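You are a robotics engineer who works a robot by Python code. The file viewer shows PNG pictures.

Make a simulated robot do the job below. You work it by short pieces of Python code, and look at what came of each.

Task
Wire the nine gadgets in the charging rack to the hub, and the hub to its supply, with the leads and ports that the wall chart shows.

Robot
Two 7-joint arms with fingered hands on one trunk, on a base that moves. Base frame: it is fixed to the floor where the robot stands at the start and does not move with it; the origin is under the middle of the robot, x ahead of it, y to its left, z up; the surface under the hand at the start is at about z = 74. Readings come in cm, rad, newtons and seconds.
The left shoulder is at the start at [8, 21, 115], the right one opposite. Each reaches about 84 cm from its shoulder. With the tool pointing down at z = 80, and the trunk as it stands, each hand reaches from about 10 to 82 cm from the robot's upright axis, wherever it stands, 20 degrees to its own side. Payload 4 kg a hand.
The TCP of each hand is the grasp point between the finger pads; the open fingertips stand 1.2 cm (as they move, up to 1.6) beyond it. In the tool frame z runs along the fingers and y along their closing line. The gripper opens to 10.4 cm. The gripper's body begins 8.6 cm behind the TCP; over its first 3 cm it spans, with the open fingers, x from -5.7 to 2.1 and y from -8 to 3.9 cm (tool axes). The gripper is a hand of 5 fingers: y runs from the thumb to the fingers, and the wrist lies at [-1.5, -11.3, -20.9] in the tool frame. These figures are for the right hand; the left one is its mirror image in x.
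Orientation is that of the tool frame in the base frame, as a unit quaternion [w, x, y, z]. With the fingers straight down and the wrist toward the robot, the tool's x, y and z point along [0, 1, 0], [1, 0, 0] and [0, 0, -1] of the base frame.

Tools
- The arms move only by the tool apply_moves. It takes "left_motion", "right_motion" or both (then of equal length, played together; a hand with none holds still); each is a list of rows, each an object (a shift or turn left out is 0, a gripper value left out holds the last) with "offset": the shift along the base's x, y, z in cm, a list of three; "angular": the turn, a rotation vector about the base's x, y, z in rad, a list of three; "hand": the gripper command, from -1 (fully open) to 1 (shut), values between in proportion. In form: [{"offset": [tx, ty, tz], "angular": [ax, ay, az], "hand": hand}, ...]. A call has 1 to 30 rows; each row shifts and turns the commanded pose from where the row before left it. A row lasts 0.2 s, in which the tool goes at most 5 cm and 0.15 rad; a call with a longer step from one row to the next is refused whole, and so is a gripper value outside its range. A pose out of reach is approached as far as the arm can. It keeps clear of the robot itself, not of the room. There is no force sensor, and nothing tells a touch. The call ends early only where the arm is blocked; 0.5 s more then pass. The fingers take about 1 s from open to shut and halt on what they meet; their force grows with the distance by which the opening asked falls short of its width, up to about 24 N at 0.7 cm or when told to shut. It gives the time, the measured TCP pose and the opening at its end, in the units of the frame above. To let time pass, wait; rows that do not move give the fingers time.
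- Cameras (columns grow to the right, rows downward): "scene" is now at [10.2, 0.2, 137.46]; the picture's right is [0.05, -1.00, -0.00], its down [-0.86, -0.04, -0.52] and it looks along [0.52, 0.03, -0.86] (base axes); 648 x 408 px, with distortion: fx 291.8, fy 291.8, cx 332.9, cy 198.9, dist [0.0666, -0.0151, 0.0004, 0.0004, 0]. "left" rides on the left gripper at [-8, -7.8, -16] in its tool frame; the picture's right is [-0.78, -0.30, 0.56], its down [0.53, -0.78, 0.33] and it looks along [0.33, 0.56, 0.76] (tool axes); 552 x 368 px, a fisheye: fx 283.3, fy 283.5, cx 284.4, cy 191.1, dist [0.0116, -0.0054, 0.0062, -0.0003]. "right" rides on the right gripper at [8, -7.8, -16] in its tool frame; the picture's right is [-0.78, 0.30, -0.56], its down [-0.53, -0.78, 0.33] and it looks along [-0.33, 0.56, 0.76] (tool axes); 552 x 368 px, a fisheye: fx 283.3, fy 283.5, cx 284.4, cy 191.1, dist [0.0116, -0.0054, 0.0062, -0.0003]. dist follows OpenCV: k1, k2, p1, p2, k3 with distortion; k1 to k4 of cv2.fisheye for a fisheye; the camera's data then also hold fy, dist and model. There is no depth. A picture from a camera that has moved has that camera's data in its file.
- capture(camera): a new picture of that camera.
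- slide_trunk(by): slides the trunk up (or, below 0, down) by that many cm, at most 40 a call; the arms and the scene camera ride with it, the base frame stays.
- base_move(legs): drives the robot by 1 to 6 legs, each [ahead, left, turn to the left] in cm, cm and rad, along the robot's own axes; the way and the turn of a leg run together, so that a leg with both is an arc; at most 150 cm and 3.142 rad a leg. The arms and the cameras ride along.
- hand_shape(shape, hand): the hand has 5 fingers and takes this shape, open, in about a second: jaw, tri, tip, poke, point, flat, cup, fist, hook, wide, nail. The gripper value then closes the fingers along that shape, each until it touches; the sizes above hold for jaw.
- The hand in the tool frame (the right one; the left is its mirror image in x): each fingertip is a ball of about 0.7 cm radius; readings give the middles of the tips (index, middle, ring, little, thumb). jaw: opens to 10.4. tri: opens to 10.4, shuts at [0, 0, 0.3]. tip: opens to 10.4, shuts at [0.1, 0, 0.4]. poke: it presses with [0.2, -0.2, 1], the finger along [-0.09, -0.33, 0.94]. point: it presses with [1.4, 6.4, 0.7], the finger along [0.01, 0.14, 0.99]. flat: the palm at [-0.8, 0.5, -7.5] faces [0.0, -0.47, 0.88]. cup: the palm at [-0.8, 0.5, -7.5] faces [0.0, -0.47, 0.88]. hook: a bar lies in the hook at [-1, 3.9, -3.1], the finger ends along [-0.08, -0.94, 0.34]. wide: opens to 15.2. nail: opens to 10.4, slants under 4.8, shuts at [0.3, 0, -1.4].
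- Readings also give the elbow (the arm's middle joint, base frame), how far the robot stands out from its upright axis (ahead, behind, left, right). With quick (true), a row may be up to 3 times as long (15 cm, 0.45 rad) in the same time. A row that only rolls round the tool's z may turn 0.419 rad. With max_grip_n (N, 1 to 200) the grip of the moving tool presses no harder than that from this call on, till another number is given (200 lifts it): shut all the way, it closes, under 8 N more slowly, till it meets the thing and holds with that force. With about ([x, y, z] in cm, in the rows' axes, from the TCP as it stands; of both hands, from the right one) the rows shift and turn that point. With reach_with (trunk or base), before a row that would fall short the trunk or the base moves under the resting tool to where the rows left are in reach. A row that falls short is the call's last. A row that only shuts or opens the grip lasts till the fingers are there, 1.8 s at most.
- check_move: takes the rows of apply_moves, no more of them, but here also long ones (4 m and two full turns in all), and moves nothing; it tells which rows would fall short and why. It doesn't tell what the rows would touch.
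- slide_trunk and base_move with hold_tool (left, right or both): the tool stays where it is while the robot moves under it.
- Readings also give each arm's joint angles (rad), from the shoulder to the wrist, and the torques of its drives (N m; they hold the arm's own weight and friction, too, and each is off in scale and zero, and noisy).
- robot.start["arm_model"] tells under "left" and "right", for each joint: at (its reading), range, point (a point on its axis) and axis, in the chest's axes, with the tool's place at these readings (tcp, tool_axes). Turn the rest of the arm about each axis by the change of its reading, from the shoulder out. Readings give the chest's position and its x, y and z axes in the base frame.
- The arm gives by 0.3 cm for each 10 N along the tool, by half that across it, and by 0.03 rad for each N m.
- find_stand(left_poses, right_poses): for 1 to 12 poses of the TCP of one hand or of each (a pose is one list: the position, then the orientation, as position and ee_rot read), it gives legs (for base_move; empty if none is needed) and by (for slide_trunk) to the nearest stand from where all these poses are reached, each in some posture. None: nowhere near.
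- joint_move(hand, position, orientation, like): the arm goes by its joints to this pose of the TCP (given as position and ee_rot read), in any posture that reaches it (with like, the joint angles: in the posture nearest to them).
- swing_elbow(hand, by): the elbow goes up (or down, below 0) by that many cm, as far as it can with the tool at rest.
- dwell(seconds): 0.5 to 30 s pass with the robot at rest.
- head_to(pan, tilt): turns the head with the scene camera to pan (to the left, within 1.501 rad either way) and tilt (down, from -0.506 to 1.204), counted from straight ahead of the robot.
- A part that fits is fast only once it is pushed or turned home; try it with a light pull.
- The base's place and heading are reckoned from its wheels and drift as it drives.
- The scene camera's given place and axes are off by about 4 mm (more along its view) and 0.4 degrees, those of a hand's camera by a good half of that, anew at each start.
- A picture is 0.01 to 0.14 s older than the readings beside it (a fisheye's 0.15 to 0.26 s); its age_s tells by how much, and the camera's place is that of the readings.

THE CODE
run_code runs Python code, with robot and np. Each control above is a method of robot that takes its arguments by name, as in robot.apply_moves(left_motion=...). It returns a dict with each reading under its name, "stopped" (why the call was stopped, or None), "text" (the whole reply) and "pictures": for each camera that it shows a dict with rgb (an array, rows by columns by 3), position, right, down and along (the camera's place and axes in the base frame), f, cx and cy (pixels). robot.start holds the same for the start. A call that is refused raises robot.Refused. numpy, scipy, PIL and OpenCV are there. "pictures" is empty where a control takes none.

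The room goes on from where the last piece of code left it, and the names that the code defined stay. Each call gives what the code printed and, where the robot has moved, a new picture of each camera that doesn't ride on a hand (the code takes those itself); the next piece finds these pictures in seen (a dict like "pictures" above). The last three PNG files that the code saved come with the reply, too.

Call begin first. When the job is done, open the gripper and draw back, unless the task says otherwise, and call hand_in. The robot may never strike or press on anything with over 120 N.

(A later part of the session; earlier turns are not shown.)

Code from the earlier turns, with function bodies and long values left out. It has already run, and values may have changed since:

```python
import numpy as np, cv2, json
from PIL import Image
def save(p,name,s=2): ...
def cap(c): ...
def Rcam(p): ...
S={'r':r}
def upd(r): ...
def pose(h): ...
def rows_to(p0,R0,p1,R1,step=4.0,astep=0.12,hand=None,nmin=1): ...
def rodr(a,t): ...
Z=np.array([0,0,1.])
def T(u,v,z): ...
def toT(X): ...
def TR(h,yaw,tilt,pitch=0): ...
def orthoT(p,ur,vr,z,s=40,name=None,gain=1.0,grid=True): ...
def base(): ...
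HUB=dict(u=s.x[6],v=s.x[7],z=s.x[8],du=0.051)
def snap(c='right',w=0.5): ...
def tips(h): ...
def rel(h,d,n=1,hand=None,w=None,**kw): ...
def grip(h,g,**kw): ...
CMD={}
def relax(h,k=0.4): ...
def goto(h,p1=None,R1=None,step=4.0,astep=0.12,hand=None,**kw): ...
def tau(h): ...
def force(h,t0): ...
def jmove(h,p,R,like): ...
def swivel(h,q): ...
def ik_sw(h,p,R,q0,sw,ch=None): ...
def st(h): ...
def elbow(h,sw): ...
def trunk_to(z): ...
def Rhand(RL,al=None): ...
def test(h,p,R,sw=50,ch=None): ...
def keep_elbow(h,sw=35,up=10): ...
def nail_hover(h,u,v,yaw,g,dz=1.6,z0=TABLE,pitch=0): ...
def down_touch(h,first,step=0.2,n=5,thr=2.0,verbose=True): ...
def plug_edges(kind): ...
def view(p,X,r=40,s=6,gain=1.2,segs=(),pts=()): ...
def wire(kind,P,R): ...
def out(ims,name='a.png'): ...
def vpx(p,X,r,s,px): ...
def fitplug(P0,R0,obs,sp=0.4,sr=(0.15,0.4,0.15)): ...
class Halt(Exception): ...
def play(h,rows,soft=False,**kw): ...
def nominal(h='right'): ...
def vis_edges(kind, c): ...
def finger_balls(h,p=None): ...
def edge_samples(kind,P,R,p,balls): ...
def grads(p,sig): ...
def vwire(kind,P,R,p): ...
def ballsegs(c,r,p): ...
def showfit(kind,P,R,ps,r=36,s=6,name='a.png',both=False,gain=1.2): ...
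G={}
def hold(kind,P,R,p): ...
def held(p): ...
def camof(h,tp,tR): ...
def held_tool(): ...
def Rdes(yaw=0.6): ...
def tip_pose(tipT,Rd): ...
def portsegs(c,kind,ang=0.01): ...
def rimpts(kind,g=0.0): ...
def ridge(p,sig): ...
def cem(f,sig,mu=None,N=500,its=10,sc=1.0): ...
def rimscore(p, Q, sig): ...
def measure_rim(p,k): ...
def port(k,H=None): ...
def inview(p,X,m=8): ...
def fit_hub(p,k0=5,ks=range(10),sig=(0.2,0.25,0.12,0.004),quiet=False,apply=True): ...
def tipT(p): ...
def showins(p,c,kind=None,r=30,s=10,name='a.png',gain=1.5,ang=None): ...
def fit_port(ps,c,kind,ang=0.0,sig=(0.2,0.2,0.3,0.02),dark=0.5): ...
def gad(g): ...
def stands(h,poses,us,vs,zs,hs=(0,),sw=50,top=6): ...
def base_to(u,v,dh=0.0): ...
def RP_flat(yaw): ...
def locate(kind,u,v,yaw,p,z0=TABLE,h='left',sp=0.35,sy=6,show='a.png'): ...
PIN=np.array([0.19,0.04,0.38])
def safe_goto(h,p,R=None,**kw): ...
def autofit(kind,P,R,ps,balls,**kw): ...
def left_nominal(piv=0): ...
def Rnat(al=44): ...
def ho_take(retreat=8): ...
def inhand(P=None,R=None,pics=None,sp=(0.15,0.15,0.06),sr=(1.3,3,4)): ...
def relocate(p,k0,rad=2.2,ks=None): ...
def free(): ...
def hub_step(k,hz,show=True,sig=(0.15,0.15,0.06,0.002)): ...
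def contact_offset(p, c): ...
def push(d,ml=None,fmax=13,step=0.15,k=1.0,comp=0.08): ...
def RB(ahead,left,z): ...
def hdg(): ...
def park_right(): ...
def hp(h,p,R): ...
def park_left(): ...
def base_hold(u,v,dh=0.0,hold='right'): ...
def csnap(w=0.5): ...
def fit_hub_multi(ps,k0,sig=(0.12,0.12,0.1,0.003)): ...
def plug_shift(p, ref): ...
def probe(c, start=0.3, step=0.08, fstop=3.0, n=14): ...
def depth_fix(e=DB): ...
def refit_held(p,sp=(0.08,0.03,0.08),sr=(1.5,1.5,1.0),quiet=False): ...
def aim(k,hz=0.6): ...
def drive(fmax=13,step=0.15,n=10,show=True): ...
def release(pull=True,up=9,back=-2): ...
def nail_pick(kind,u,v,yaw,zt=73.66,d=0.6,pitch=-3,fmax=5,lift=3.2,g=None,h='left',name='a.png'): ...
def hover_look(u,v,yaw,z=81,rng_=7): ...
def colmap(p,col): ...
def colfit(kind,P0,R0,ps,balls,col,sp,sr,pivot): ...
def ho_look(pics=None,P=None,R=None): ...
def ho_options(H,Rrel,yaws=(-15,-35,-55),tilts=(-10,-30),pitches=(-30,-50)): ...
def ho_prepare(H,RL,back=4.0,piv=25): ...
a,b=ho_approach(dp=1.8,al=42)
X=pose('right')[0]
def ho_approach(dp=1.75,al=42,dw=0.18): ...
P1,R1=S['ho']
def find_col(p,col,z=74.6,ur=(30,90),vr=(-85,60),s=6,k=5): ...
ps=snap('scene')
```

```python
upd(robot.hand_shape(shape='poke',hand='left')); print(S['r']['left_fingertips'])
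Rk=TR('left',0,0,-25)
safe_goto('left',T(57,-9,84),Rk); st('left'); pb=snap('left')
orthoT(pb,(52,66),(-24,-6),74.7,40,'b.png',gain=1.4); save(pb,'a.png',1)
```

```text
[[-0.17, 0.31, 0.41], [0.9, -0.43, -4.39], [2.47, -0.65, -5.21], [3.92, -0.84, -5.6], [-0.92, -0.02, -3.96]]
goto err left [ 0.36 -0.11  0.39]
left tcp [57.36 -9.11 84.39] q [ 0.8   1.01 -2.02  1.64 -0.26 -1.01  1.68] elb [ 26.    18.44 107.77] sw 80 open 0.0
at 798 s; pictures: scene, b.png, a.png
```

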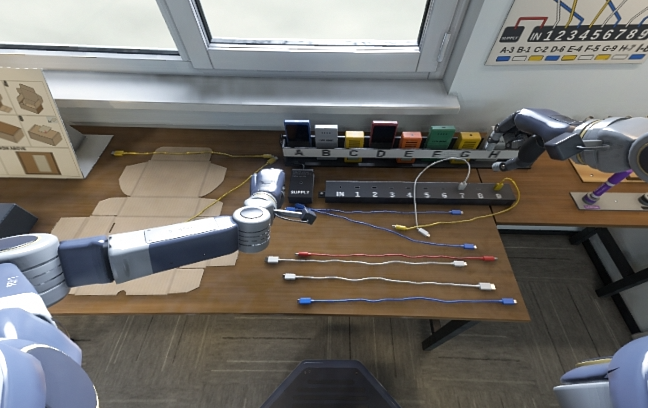

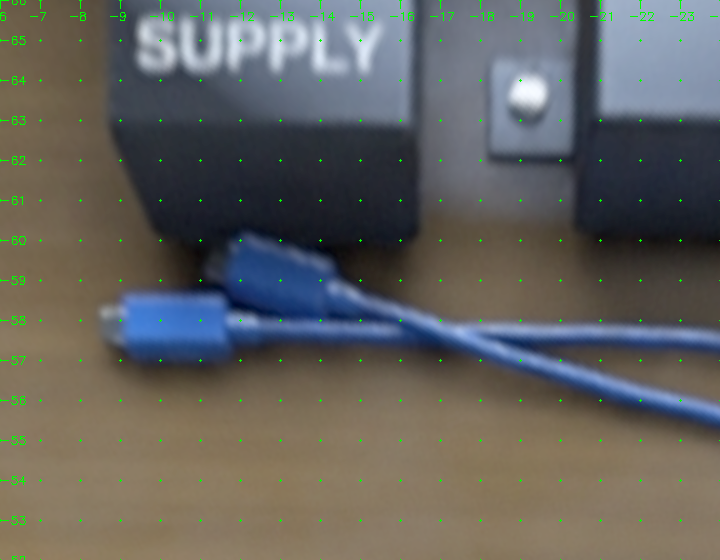

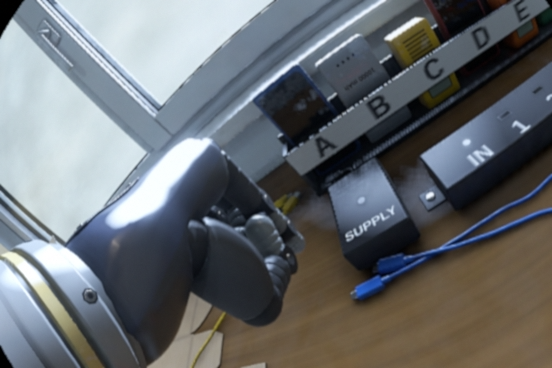

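```python
def poke_drag(p0,p1,zc=74.85,R=None,h='left',n=None):
    R=CMD[h][1] if R is None else R; f=np.array(S['r'][h+'_fingertips'][0])
    safe_goto(h,T(p0[0],p0[1],zc+5)-R@f,R); safe_goto(h,T(p0[0],p0[1],zc+1.0)-R@f,R,step=2)
    upd(robot.dwell(seconds=0.5)); t0=tau(h); rel(h,(0,0,-1.0),3); p=snap(h); print('press',force(h,t0),tips(h)[0]); a=view(p,T(*tips(h)[0]),60,3,1.3)
    d=np.array([p1[0]-p0[0],p1[1]-p0[1],0]); rel(h,d,n or int(np.linalg.norm(d)/0.8)+1); p=snap(h); b=view(p,T(*tips(h)[0]),60,3,1.3)
    rel(h,(0,0,5),3); out([a,b])
poke_drag((56.2,-21.8),(49.5,-28))
rel('left',(0,10,4),4); pb=snap('left'); orthoT(pb,(42,64),(-42,-6),74.7,24,'b.png',gain=1.3);
```

```text
press [-1.89  0.44  1.49] [ 56.38 -21.75  74.84]
at 810 s; pictures: scene, a.png, b.png
```

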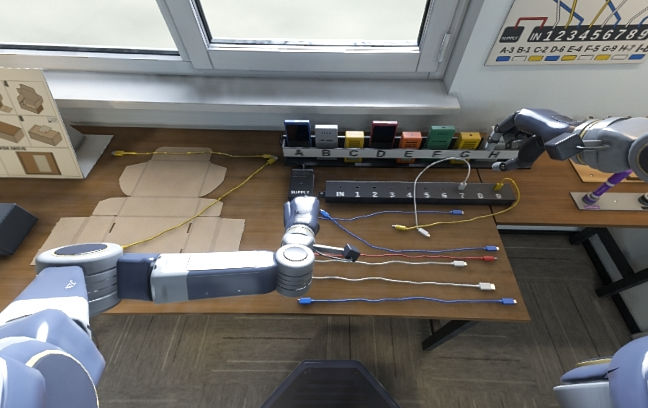

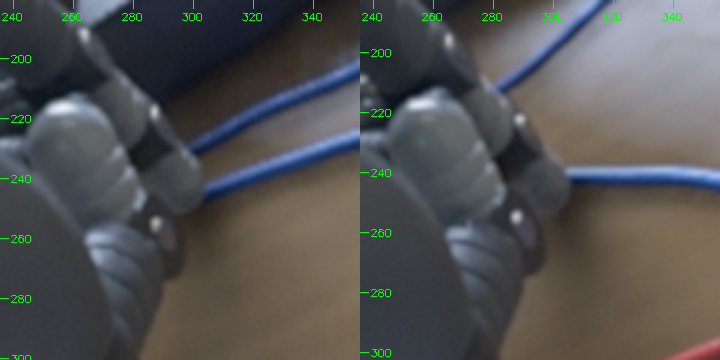

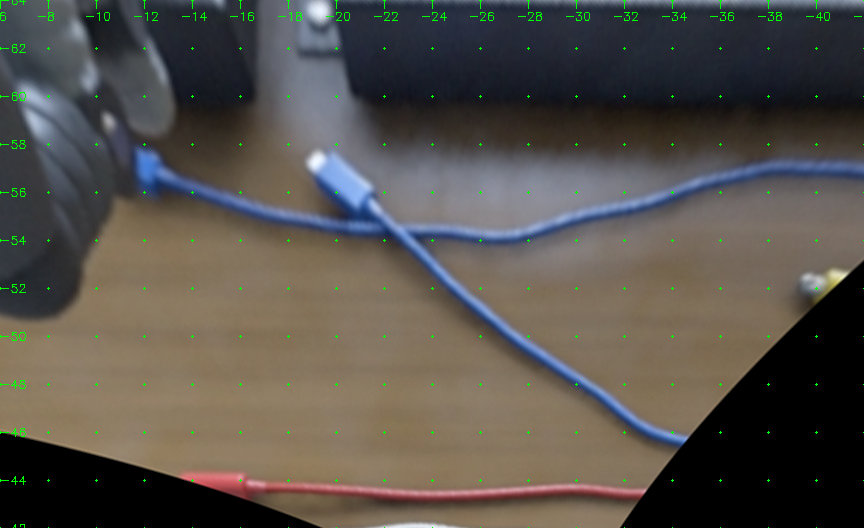

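```python
import inspect
p=snap('scene') if 'scene' in inspect.getsource(snap) else cap('scene')
orthoT(p,(26,92),(-75,60),74.5,9,'a.png',gain=1.1)
save(p,'b.png') if False else Image.fromarray(p['rgb']).resize((1296,816),Image.LANCZOS).save('b.png')
print(base(),hdg()); st('left'); st('right')
```

```text
(array([  1.5 , -21.74]), np.float64(-0.005862327915529347)) -0.33588664768155696
left tcp [ 49.46 -17.64  84.03] q [ 0.61  0.84 -2.05  1.75 -0.36 -1.33  1.7 ] elb [ 26.99  14.07 103.38] sw 67 open 0.0
right tcp [ 49.36 -52.19 105.93] q [ 1.52  1.22 -1.32  1.98  1.27 -1.02  0.29] elb [  8.31 -70.99 111.7 ] sw 65 open 2.67
at 810 s; pictures: scene, a.png, b.png
```

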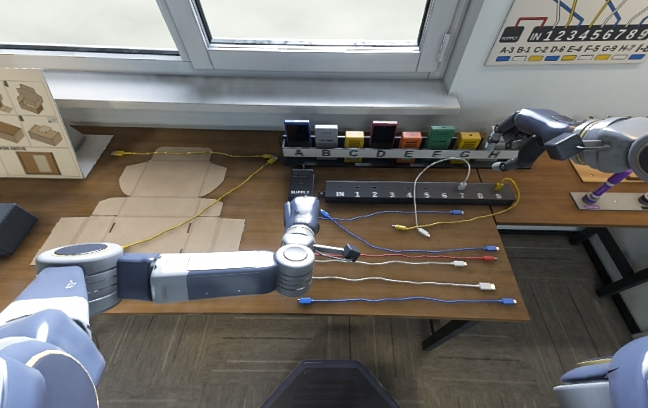

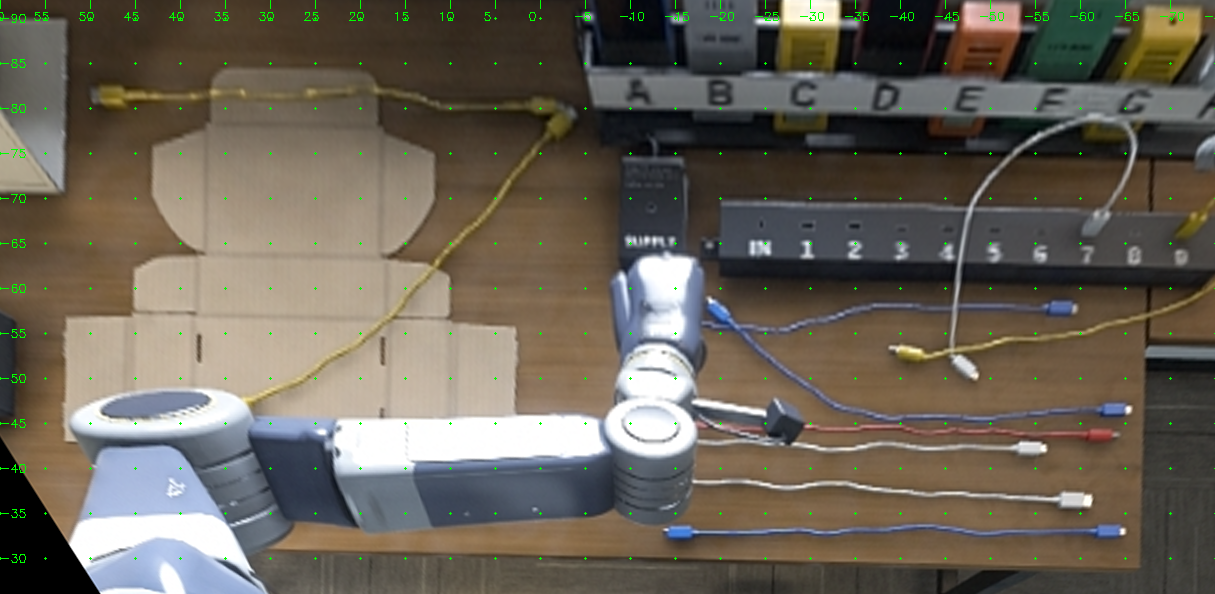

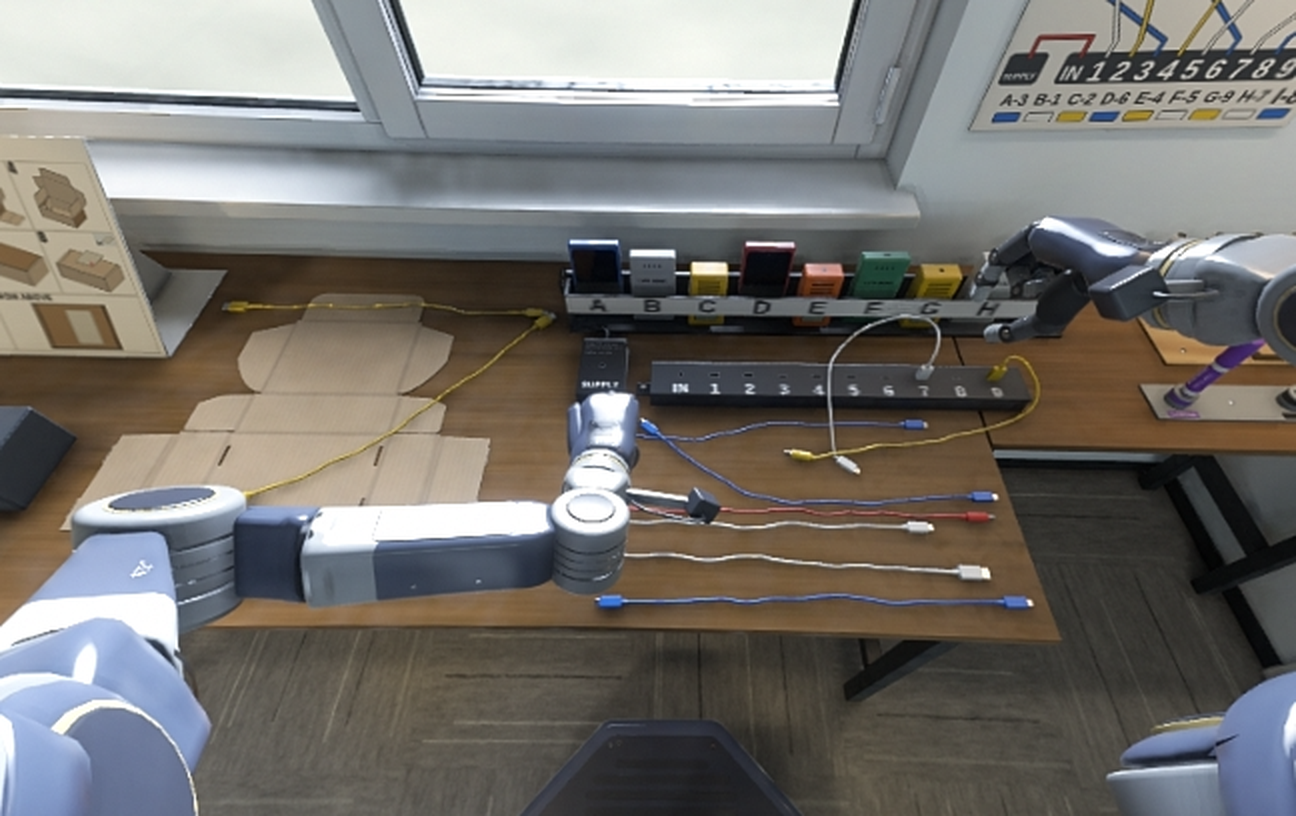

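```python
def ho_take(retreat=8,N=13):
    print('right grip',grip('right',1.0,max_grip_n=N),S['r']['right_fingertips'][0],S['r']['right_fingertips'][4])
    grip('left',0.5,max_grip_n=200); RL=CMD['left'][1]
    safe_goto('left',CMD['left'][0]+2.2*RL[:,0]-1.8*RL[:,2],step=1)
    safe_goto('left',CMD['left'][0]+(retreat-2.2)*RL[:,0]+1.8*RL[:,2],step=2)
    return inhand()
p=snap('left'); print(locate('C',57,-19.6,-42,p,show='b.png'))
poke_drag((56.2,-20.5),(50.8,-18.3),zc=75.15)
p=snap('left'); orthoT(p,(42,62),(-32,-8),74.6,30,'b.png',gain=1.2)
```

```text
plug at [ 57.38 -19.33  74.47] yaw -45.8 score 22.4
(np.float64(57.38180373842609), np.float64(-19.331430395029237), np.float64(-45.83916706997399))
press [-2.39  0.31  3.6 ] [ 56.35 -20.32  75.34]
at 819 s; pictures: scene, a.png, b.png
```

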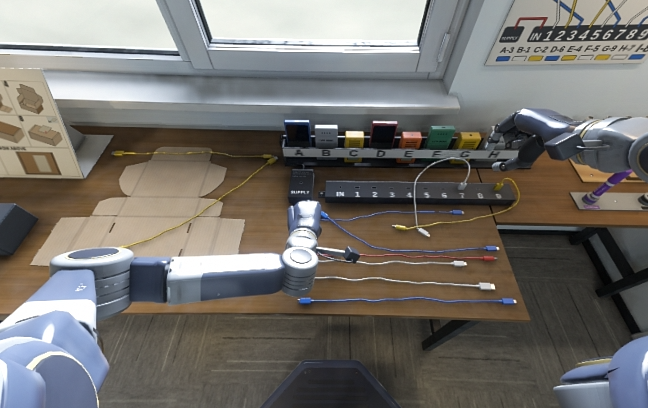

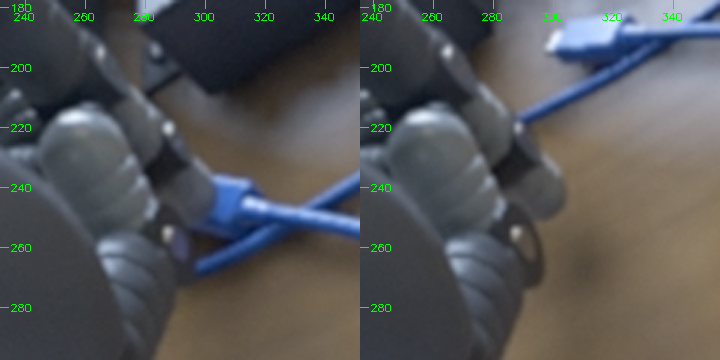

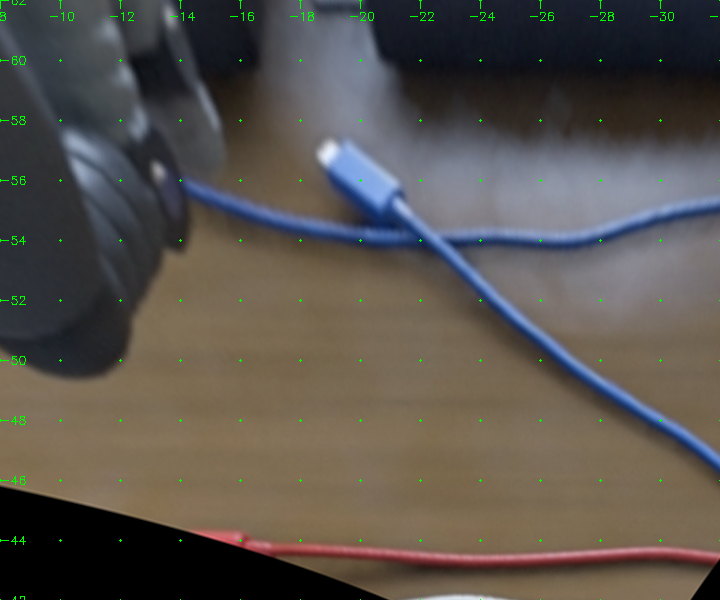

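```python
poke_drag((52.2,-24.1),(46.6,-23.6),zc=74.8)
p=snap('left'); orthoT(p,(42,62),(-34,-10),74.6,30,'b.png',gain=1.2)
```

```text
press [ 1.38 -0.51  2.54] [ 51.98 -24.02  75.01]
at 826 s; pictures: scene, a.png, b.png
```

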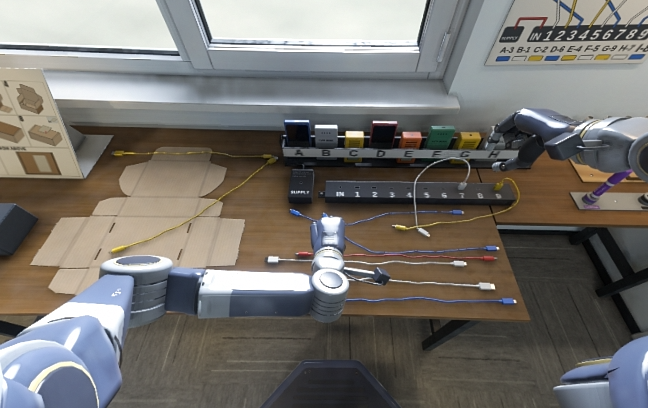

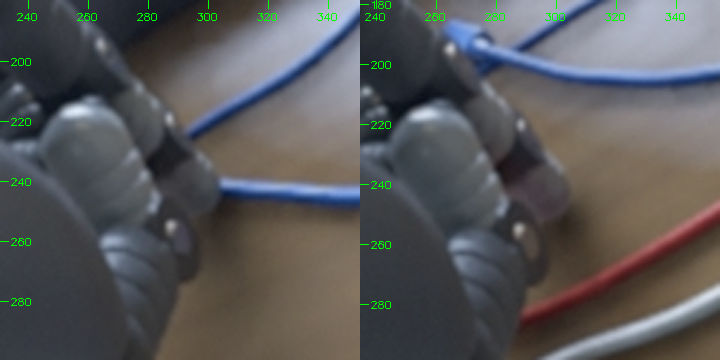

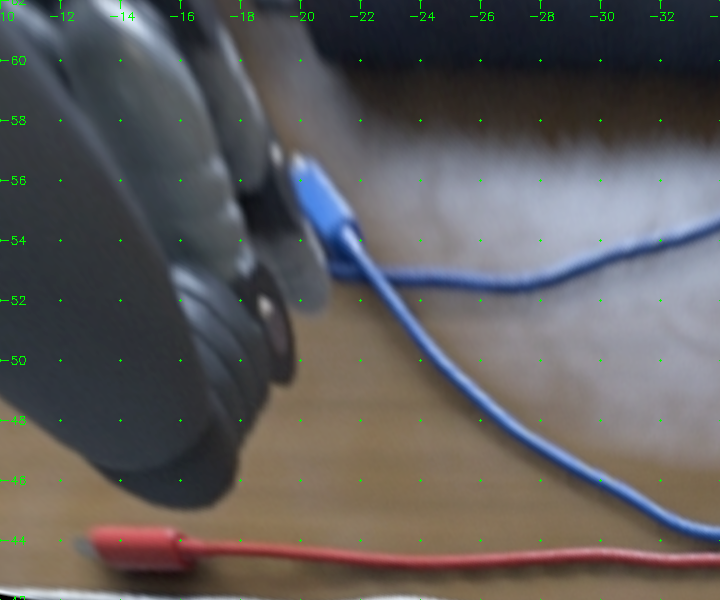

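```python
rel('left',(0,0,4),2)
upd(robot.hand_shape(shape='nail',hand='left')); grip('left',0.6,max_grip_n=200)
p=hover_look(49.5,-25.2,-46)
```

```text
left tcp [ 52.26 -23.85  81.27] q [ 0.34  1.38 -2.14  1.42  0.77 -0.39  0.92] elb [ 36.95  10.07 117.94] sw 109 open 2.06
at 833 s; pictures: scene, b.png
```

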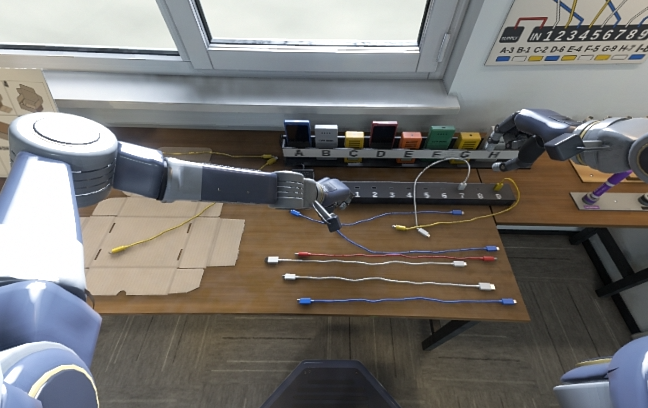

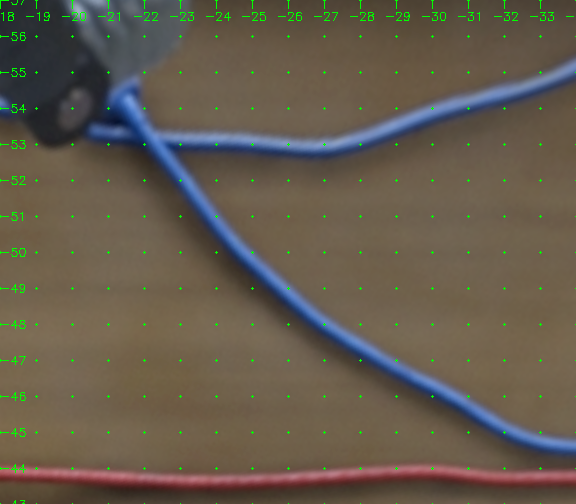

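```python
nail_pick('C',49.8,-25.15,-46,zt=73.25,d=0,g=0.62,lift=3.5)
p=snap('scene'); out([view(p,T(52,-22,77),50,7)],'b.png')
```

```text
touch: lag -0.03 0.07 [0.76 0.2  1.2 ] [74.82 74.71]
grip 0.0
lifted, opening 0.0
at 842 s; pictures: scene, a.png, b.png
```

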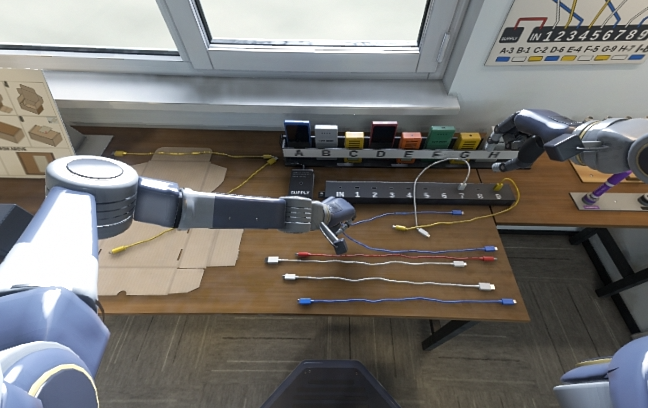

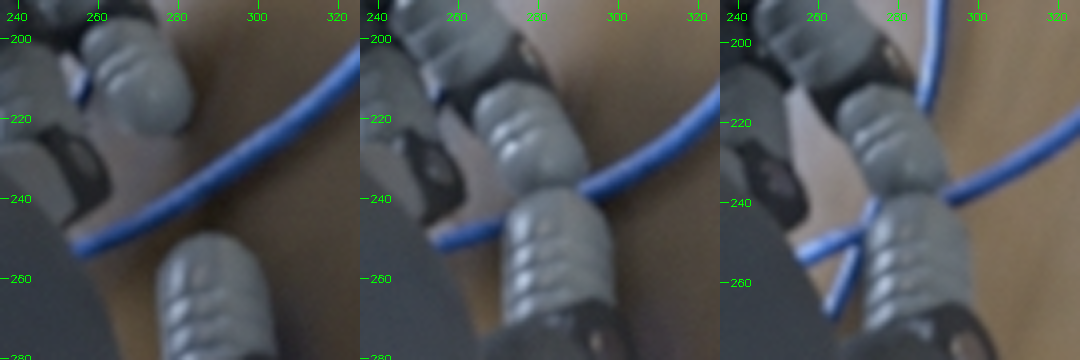

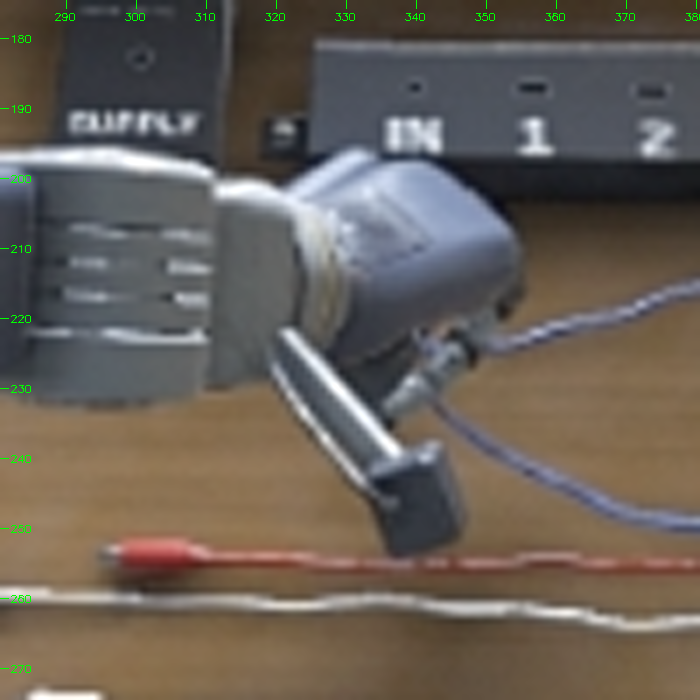

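```python
rel('left',(0,0,3),3); a=snap('left')
R=TR('left',3,0,-3); goto('left',T(50.0,-22.5,CMD['left'][0][2]),R,step=1,astep=0.08); b=snap('left'); ps=snap('scene',0)
out([view(p,p['tool'][0],70,4) for p in (a,b)]); out([view(ps,T(52,-22,77),50,7)],'b.png'); st('left')
```

```text
left tcp [ 49.88 -22.7   79.94] q [ 0.26  0.99 -1.81  1.49  0.26 -1.3   1.63] elb [ 33.13   7.25 106.42] sw 74 open 0.0
at 847 s; pictures: scene, a.png, b.png
```

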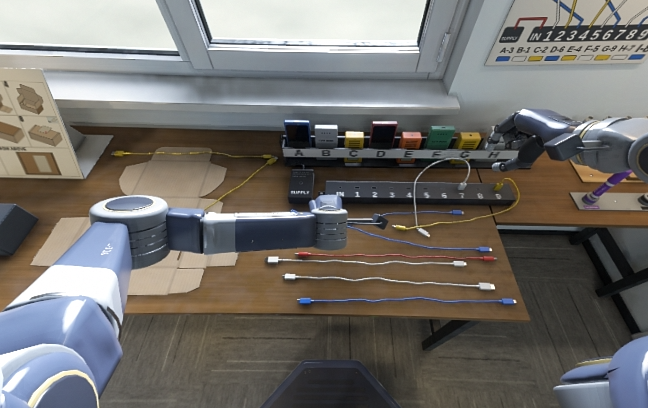

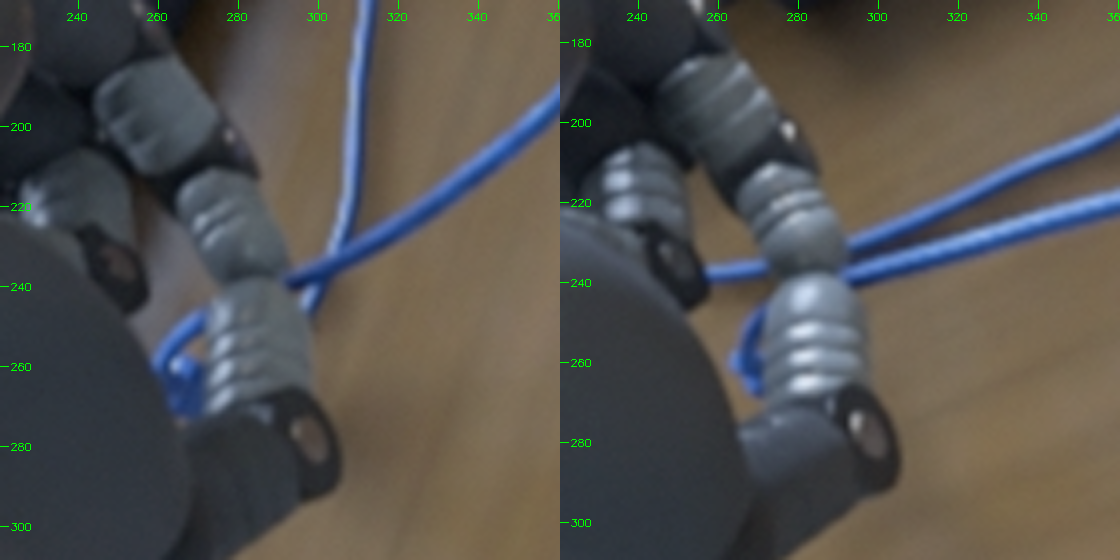

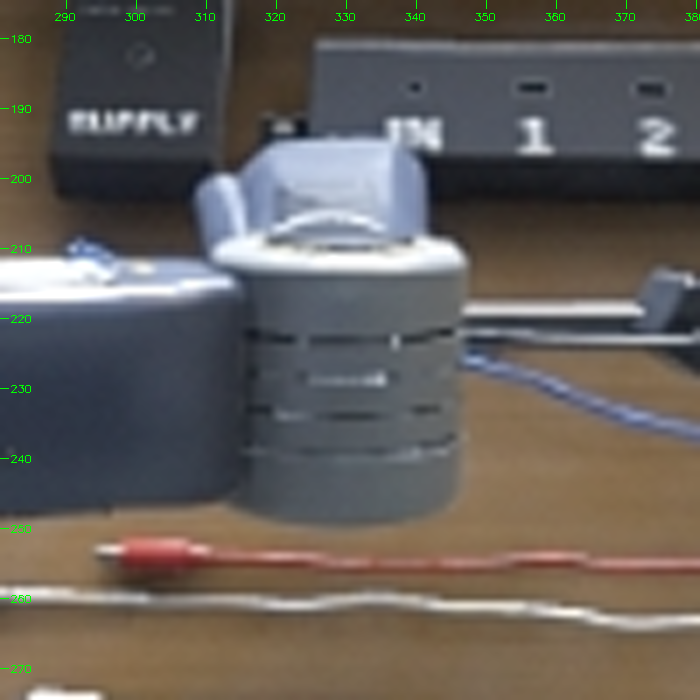

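```python
goto('left',T(49.6,-17.5,81.5),step=1); goto('left',T(49.6,-18.5,78.5),step=1); goto('left',T(49.6,-21.5,73.9),step=0.8)
grip('left',0.6,max_grip_n=200); rel('left',(0,0,6),4)
p=hover_look(50,-14.5,0)
print(find_col(p,'blue',ur=(44,58),vr=(-25,-5)))
```

```text
left tcp [ 51.16 -11.67  81.27] q [ 0.7   1.06 -1.95  1.69  0.28 -1.11  1.43] elb [ 28.49  17.25 108.48] sw 79 open 2.09
[(np.float64(57.0), np.float64(-11.7), 102), (np.float64(50.2), np.float64(-15.5), 82)]
at 858 s; pictures: scene, b.png
```

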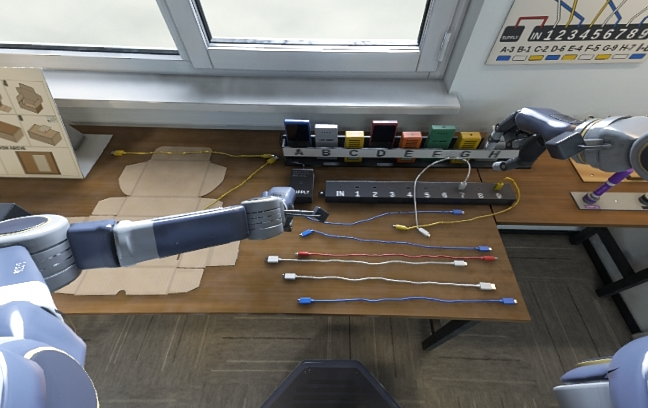

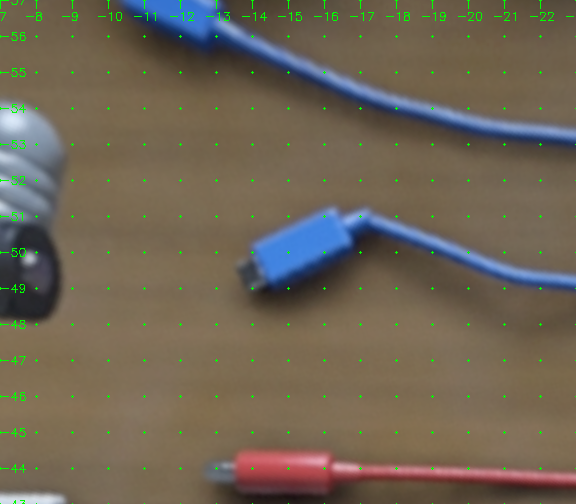

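```python
u,v,yw=locate('C',49.6,-14.3,25,p,show='b.png')
print(test('left',T(u,v,73.2),TR('left',yw,0,-3)))
nail_pick('C',u,v,yw,zt=73.2,d=0.7,g=0.6); st('left')
```

```text
plug at [ 49.6  -14.19  74.48] yaw 27.7 score 29.0
(True, array([ 0.42,  0.61, -1.6 ,  1.34, -0.09, -1.39,  1.68]), 0.61, 49)
touch: lag 0.07 0.24 [-1.1  -0.9   2.32] [74.92 74.91]
grip 0.87
lifted, opening 0.83
left tcp [ 49.84 -14.53  76.58] q [ 0.41  0.82 -1.77  1.45  0.14 -1.47  1.81] elb [ 29.13   9.34 102.69] sw 65 open 0.83
at 866 s; pictures: scene, b.png, a.png
```

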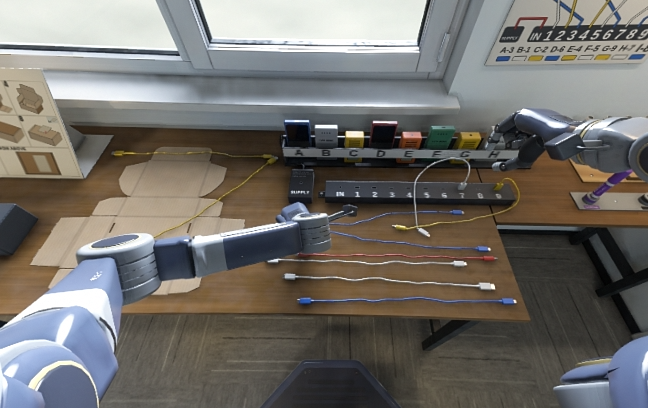

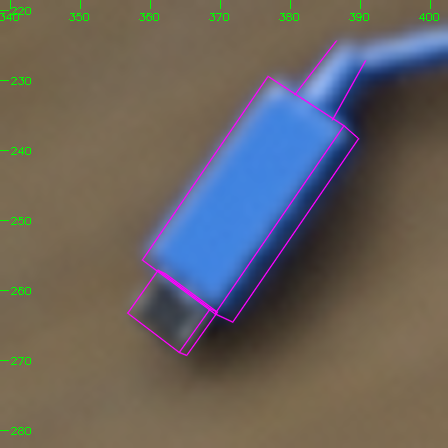

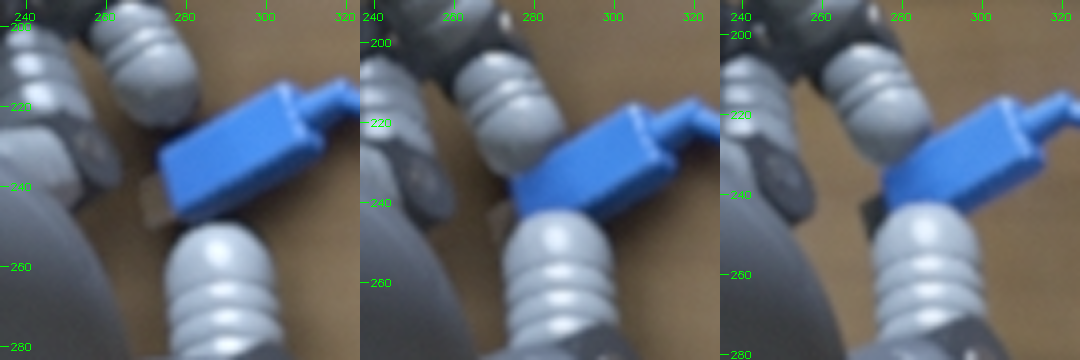

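```python
G['kind']='C'; G['col']='blue'
ho_prepare(T(51,-16,86),TR('left',hdg()-25,-10,-35),piv=10)
```

```text
left tcp [ 50.83 -15.71  85.99] q [ 0.98  1.05 -2.26  1.75 -0.86 -0.62  2.15] elb [ 23.16  22.02 108.86] sw 88 open 0.8
right tcp [ 51.5  -20.41  88.29] q [ 0.53  0.95 -1.37  1.3   1.35 -1.16  1.54] elb [ 28.7  -57.23 105.04] sw 59 open 2.8
score 24.2 in left tool [ 0.35 -0.08 -0.92] rot [-5.98  5.14  4.37] ax -0.30 open 0.79
a [ 0.43  0.9  -0.06]
right {'lit': [48, -26, 86], 'litk': [48, -30, 88], 'idxk': [55, -27, 89], 'thb': [52, -23, 95], 'wrist': [47, -33, 107], 'cam': [56, -27, 107]}
at 876 s; pictures: scene, a.png
```

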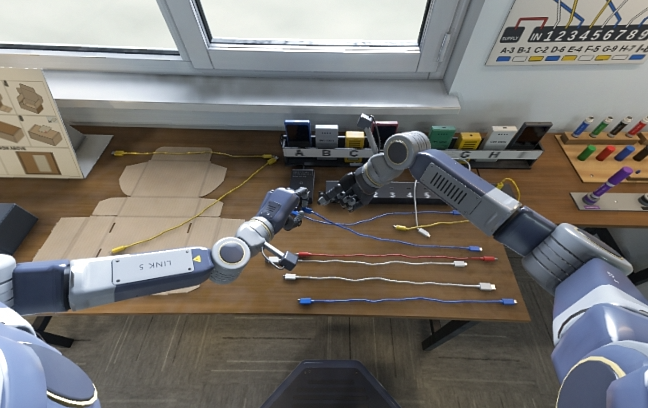

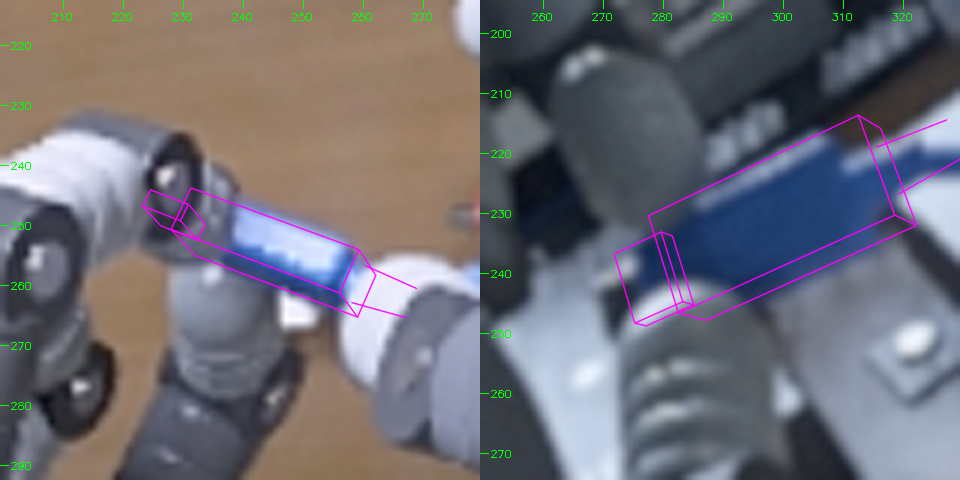

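```python
ho_approach(dp=1.55,al=42)
```

```text
left opening 0.79
at 878 s; pictures: scene, b.png
```

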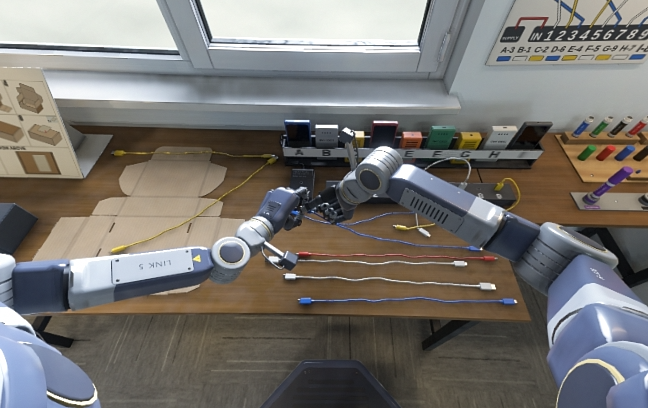

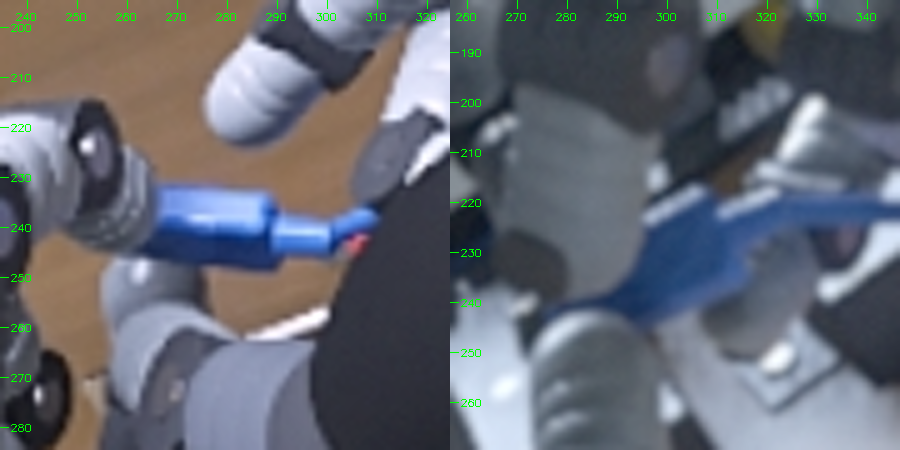

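```python
ho_take(N=13)
```

```text
right grip 0.2 [0.35, 0.68, 0.58] [0.03, -1.02, 0.25]
open 0.2 score 38.7 ax -0.03 pinch [0.09 0.   0.45] rot vs natural [-0.45  1.88 -0.08]
at 886 s; pictures: scene, a.png
```

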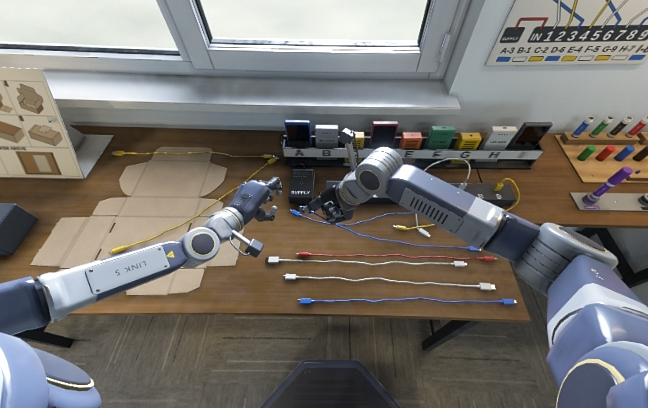

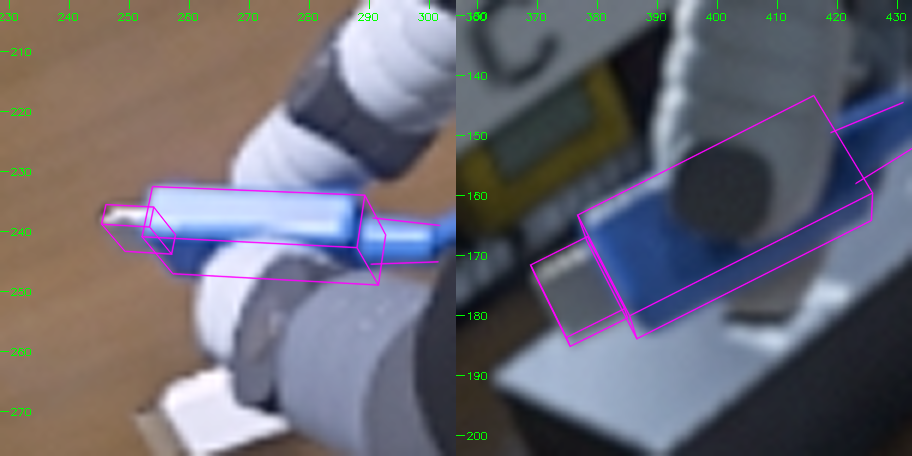

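```python
depth_fix()
park_left()
safe_goto('right',T(51,-22,100),step=2.5); 
R=rodr(Z,np.radians(15))@CMD['right'][1]
print(test('right',T(51,-20,122),R),test('right',T(51,-20,122),CMD['right'][1]))
safe_goto('right',T(51,-20,121),step=2.5); st('right'); p=snap('scene',1.0); Image.fromarray(p['rgb']).resize((1296,816),Image.LANCZOS).save('b.png')
```

```text
goto err left [-0.49  0.36  0.09]
(True, array([ 0.26,  1.55, -0.78,  1.24,  1.53, -1.87,  1.87]), 0.14, 50) (True, array([ 0.29,  1.52, -0.77,  1.4 ,  1.44, -1.85,  2.19]), 0.16, 50)
right tcp [ 50.89 -19.9  121.1 ] q [ 0.39  1.62 -0.97  1.44  1.61 -1.68  2.22] elb [ 36.12 -56.24 123.16] sw 64 open 0.19
at 894 s; pictures: scene, b.png
```

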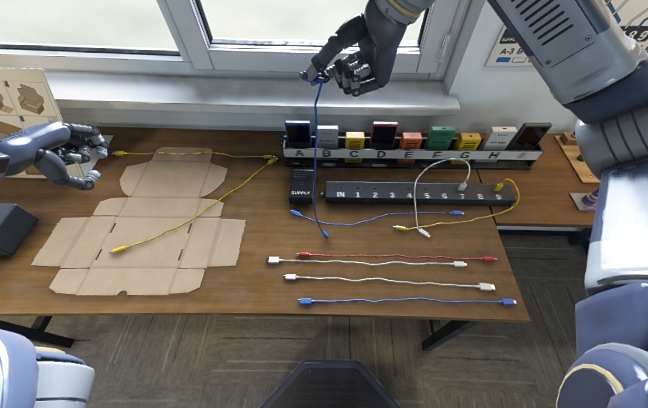

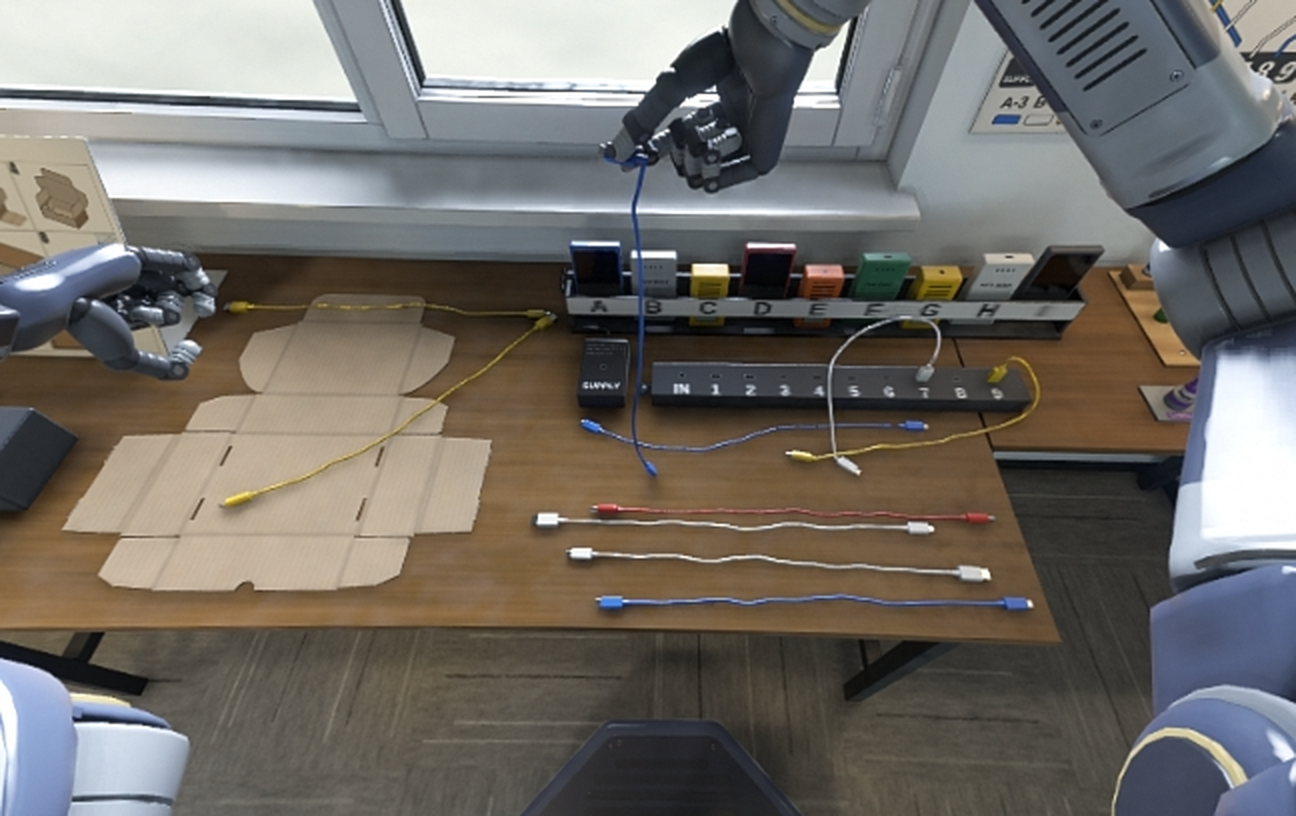

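```python
safe_goto('right',T(51,-25,124),step=1.5); upd(robot.dwell(seconds=1.5))
p=snap('scene'); a=view(p,T(50,-27,76),60,5)
safe_goto('right',T(51,-29,121),step=1.5)
safe_goto('right',T(51,-36,116),step=1.5); p=snap('scene'); b=view(p,T(50,-27,76),60,5)
safe_goto('right',T(52,-46,108),step=2); p=snap('scene'); c=view(p,T(50,-27,76),60,5); out([a,b,c]); st('right')
```

```text
right tcp [ 52.09 -45.85 107.99] q [ 0.98  1.24 -0.98  1.43  1.53 -1.75  1.51] elb [ 23.1  -67.2  111.85] sw 52 open 0.2
at 905 s; pictures: scene, a.png
```

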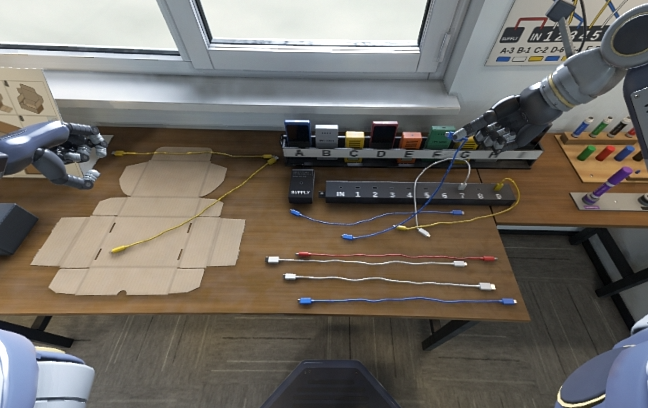

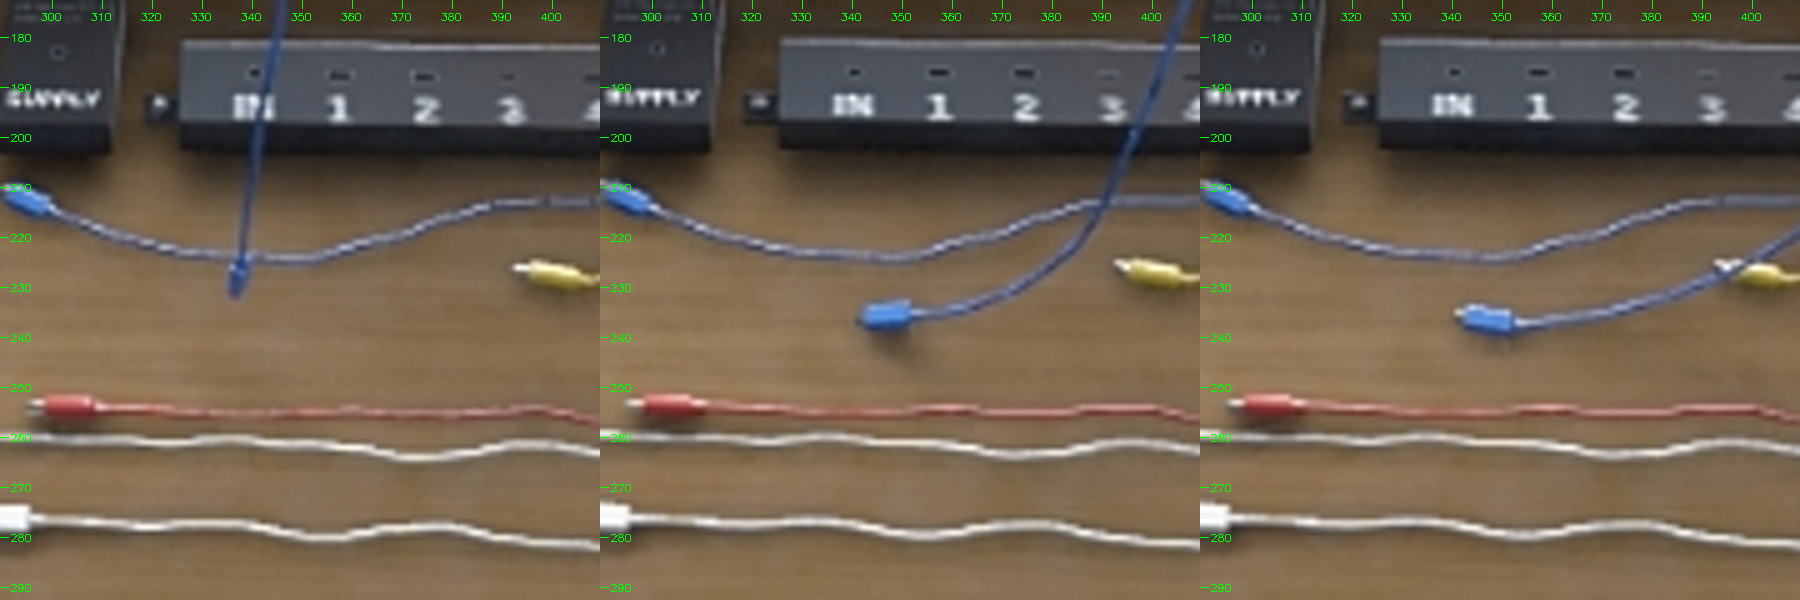

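```python
tp,tR=tip_pose(port(8)+[0,0,0.0],Rdes(np.degrees(HUB['ang'])))
print(toT(tp)); hp('right',tp,tR)
stands('right',[(tp,tR),(tp+Z*10,tR)],[4,10,14],[-32,-26,-20],[111,117,123],top=12)
print(S['r']['chest position'])
```

```text
[ 63.51 -64.76  79.74]
right {'lit': [66, -66, 87], 'litk': [65, -63, 91], 'idxk': [68, -59, 85], 'thb': [61, -58, 83], 'wrist': [51, -51, 95], 'cam': [56, -46, 86]}
(0.87, 4, -20, 123, 0, array([ 0.91,  0.7 , -1.34,  1.09, -0.36, -0.92,  0.58]), 50)
(0.75, 4, -20, 117, 0, array([ 0.96,  0.76, -1.33,  1.27, -0.25, -1.05,  0.44]), 50)
(0.73, 4, -26, 123, 0, array([ 0.81,  0.68, -1.38,  1.14, -0.38, -1.07,  0.66]), 50)
(0.66, 10, -26, 123, 0, array([ 1.11,  0.63, -1.65,  1.38, -0.42, -1.14,  0.68]), 51)
(0.63, 4, -20, 111, 0, array([ 0.97,  0.83, -1.28,  1.4 , -0.14, -1.18,  0.34]), 50)
(0.63, 10, -20, 123, 0, array([ 1.22,  0.64, -1.59,  1.34, -0.4 , -0.98,  0.58]), 51)
(0.62, 10, -20, 117, 0, array([ 1.24,  0.7 , -1.54,  1.51, -0.28, -1.1 ,  0.44]), 50)
(0.61, 4, -26, 117, 0, array([ 0.86,  0.75, -1.36,  1.31, -0.28, -1.19,  0.54]), 50)
(0.6, 4, -32, 123, 0, array([ 0.66,  0.68, -1.38,  1.15, -0.39, -1.2 ,  0.74]), 50)
(0.56, 10, -20, 111, 0, array([ 1.22,  0.77, -1.45,  1.64, -0.16, -1.23,  0.33]), 50)
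(0.55, 14, -26, 123, 0, array([ 1.32,  0.6 , -1.83,  1.52, -0.47, -1.16,  0.69]), 50)
(0.53, 10, -26, 117, 0, array([ 1.12,  0.69, -1.59,  1.55, -0.32, -1.26,  0.55]), 50)
[4.65, -21.58, 122.66]
at 905 s; pictures: none, as the robot has not moved
```

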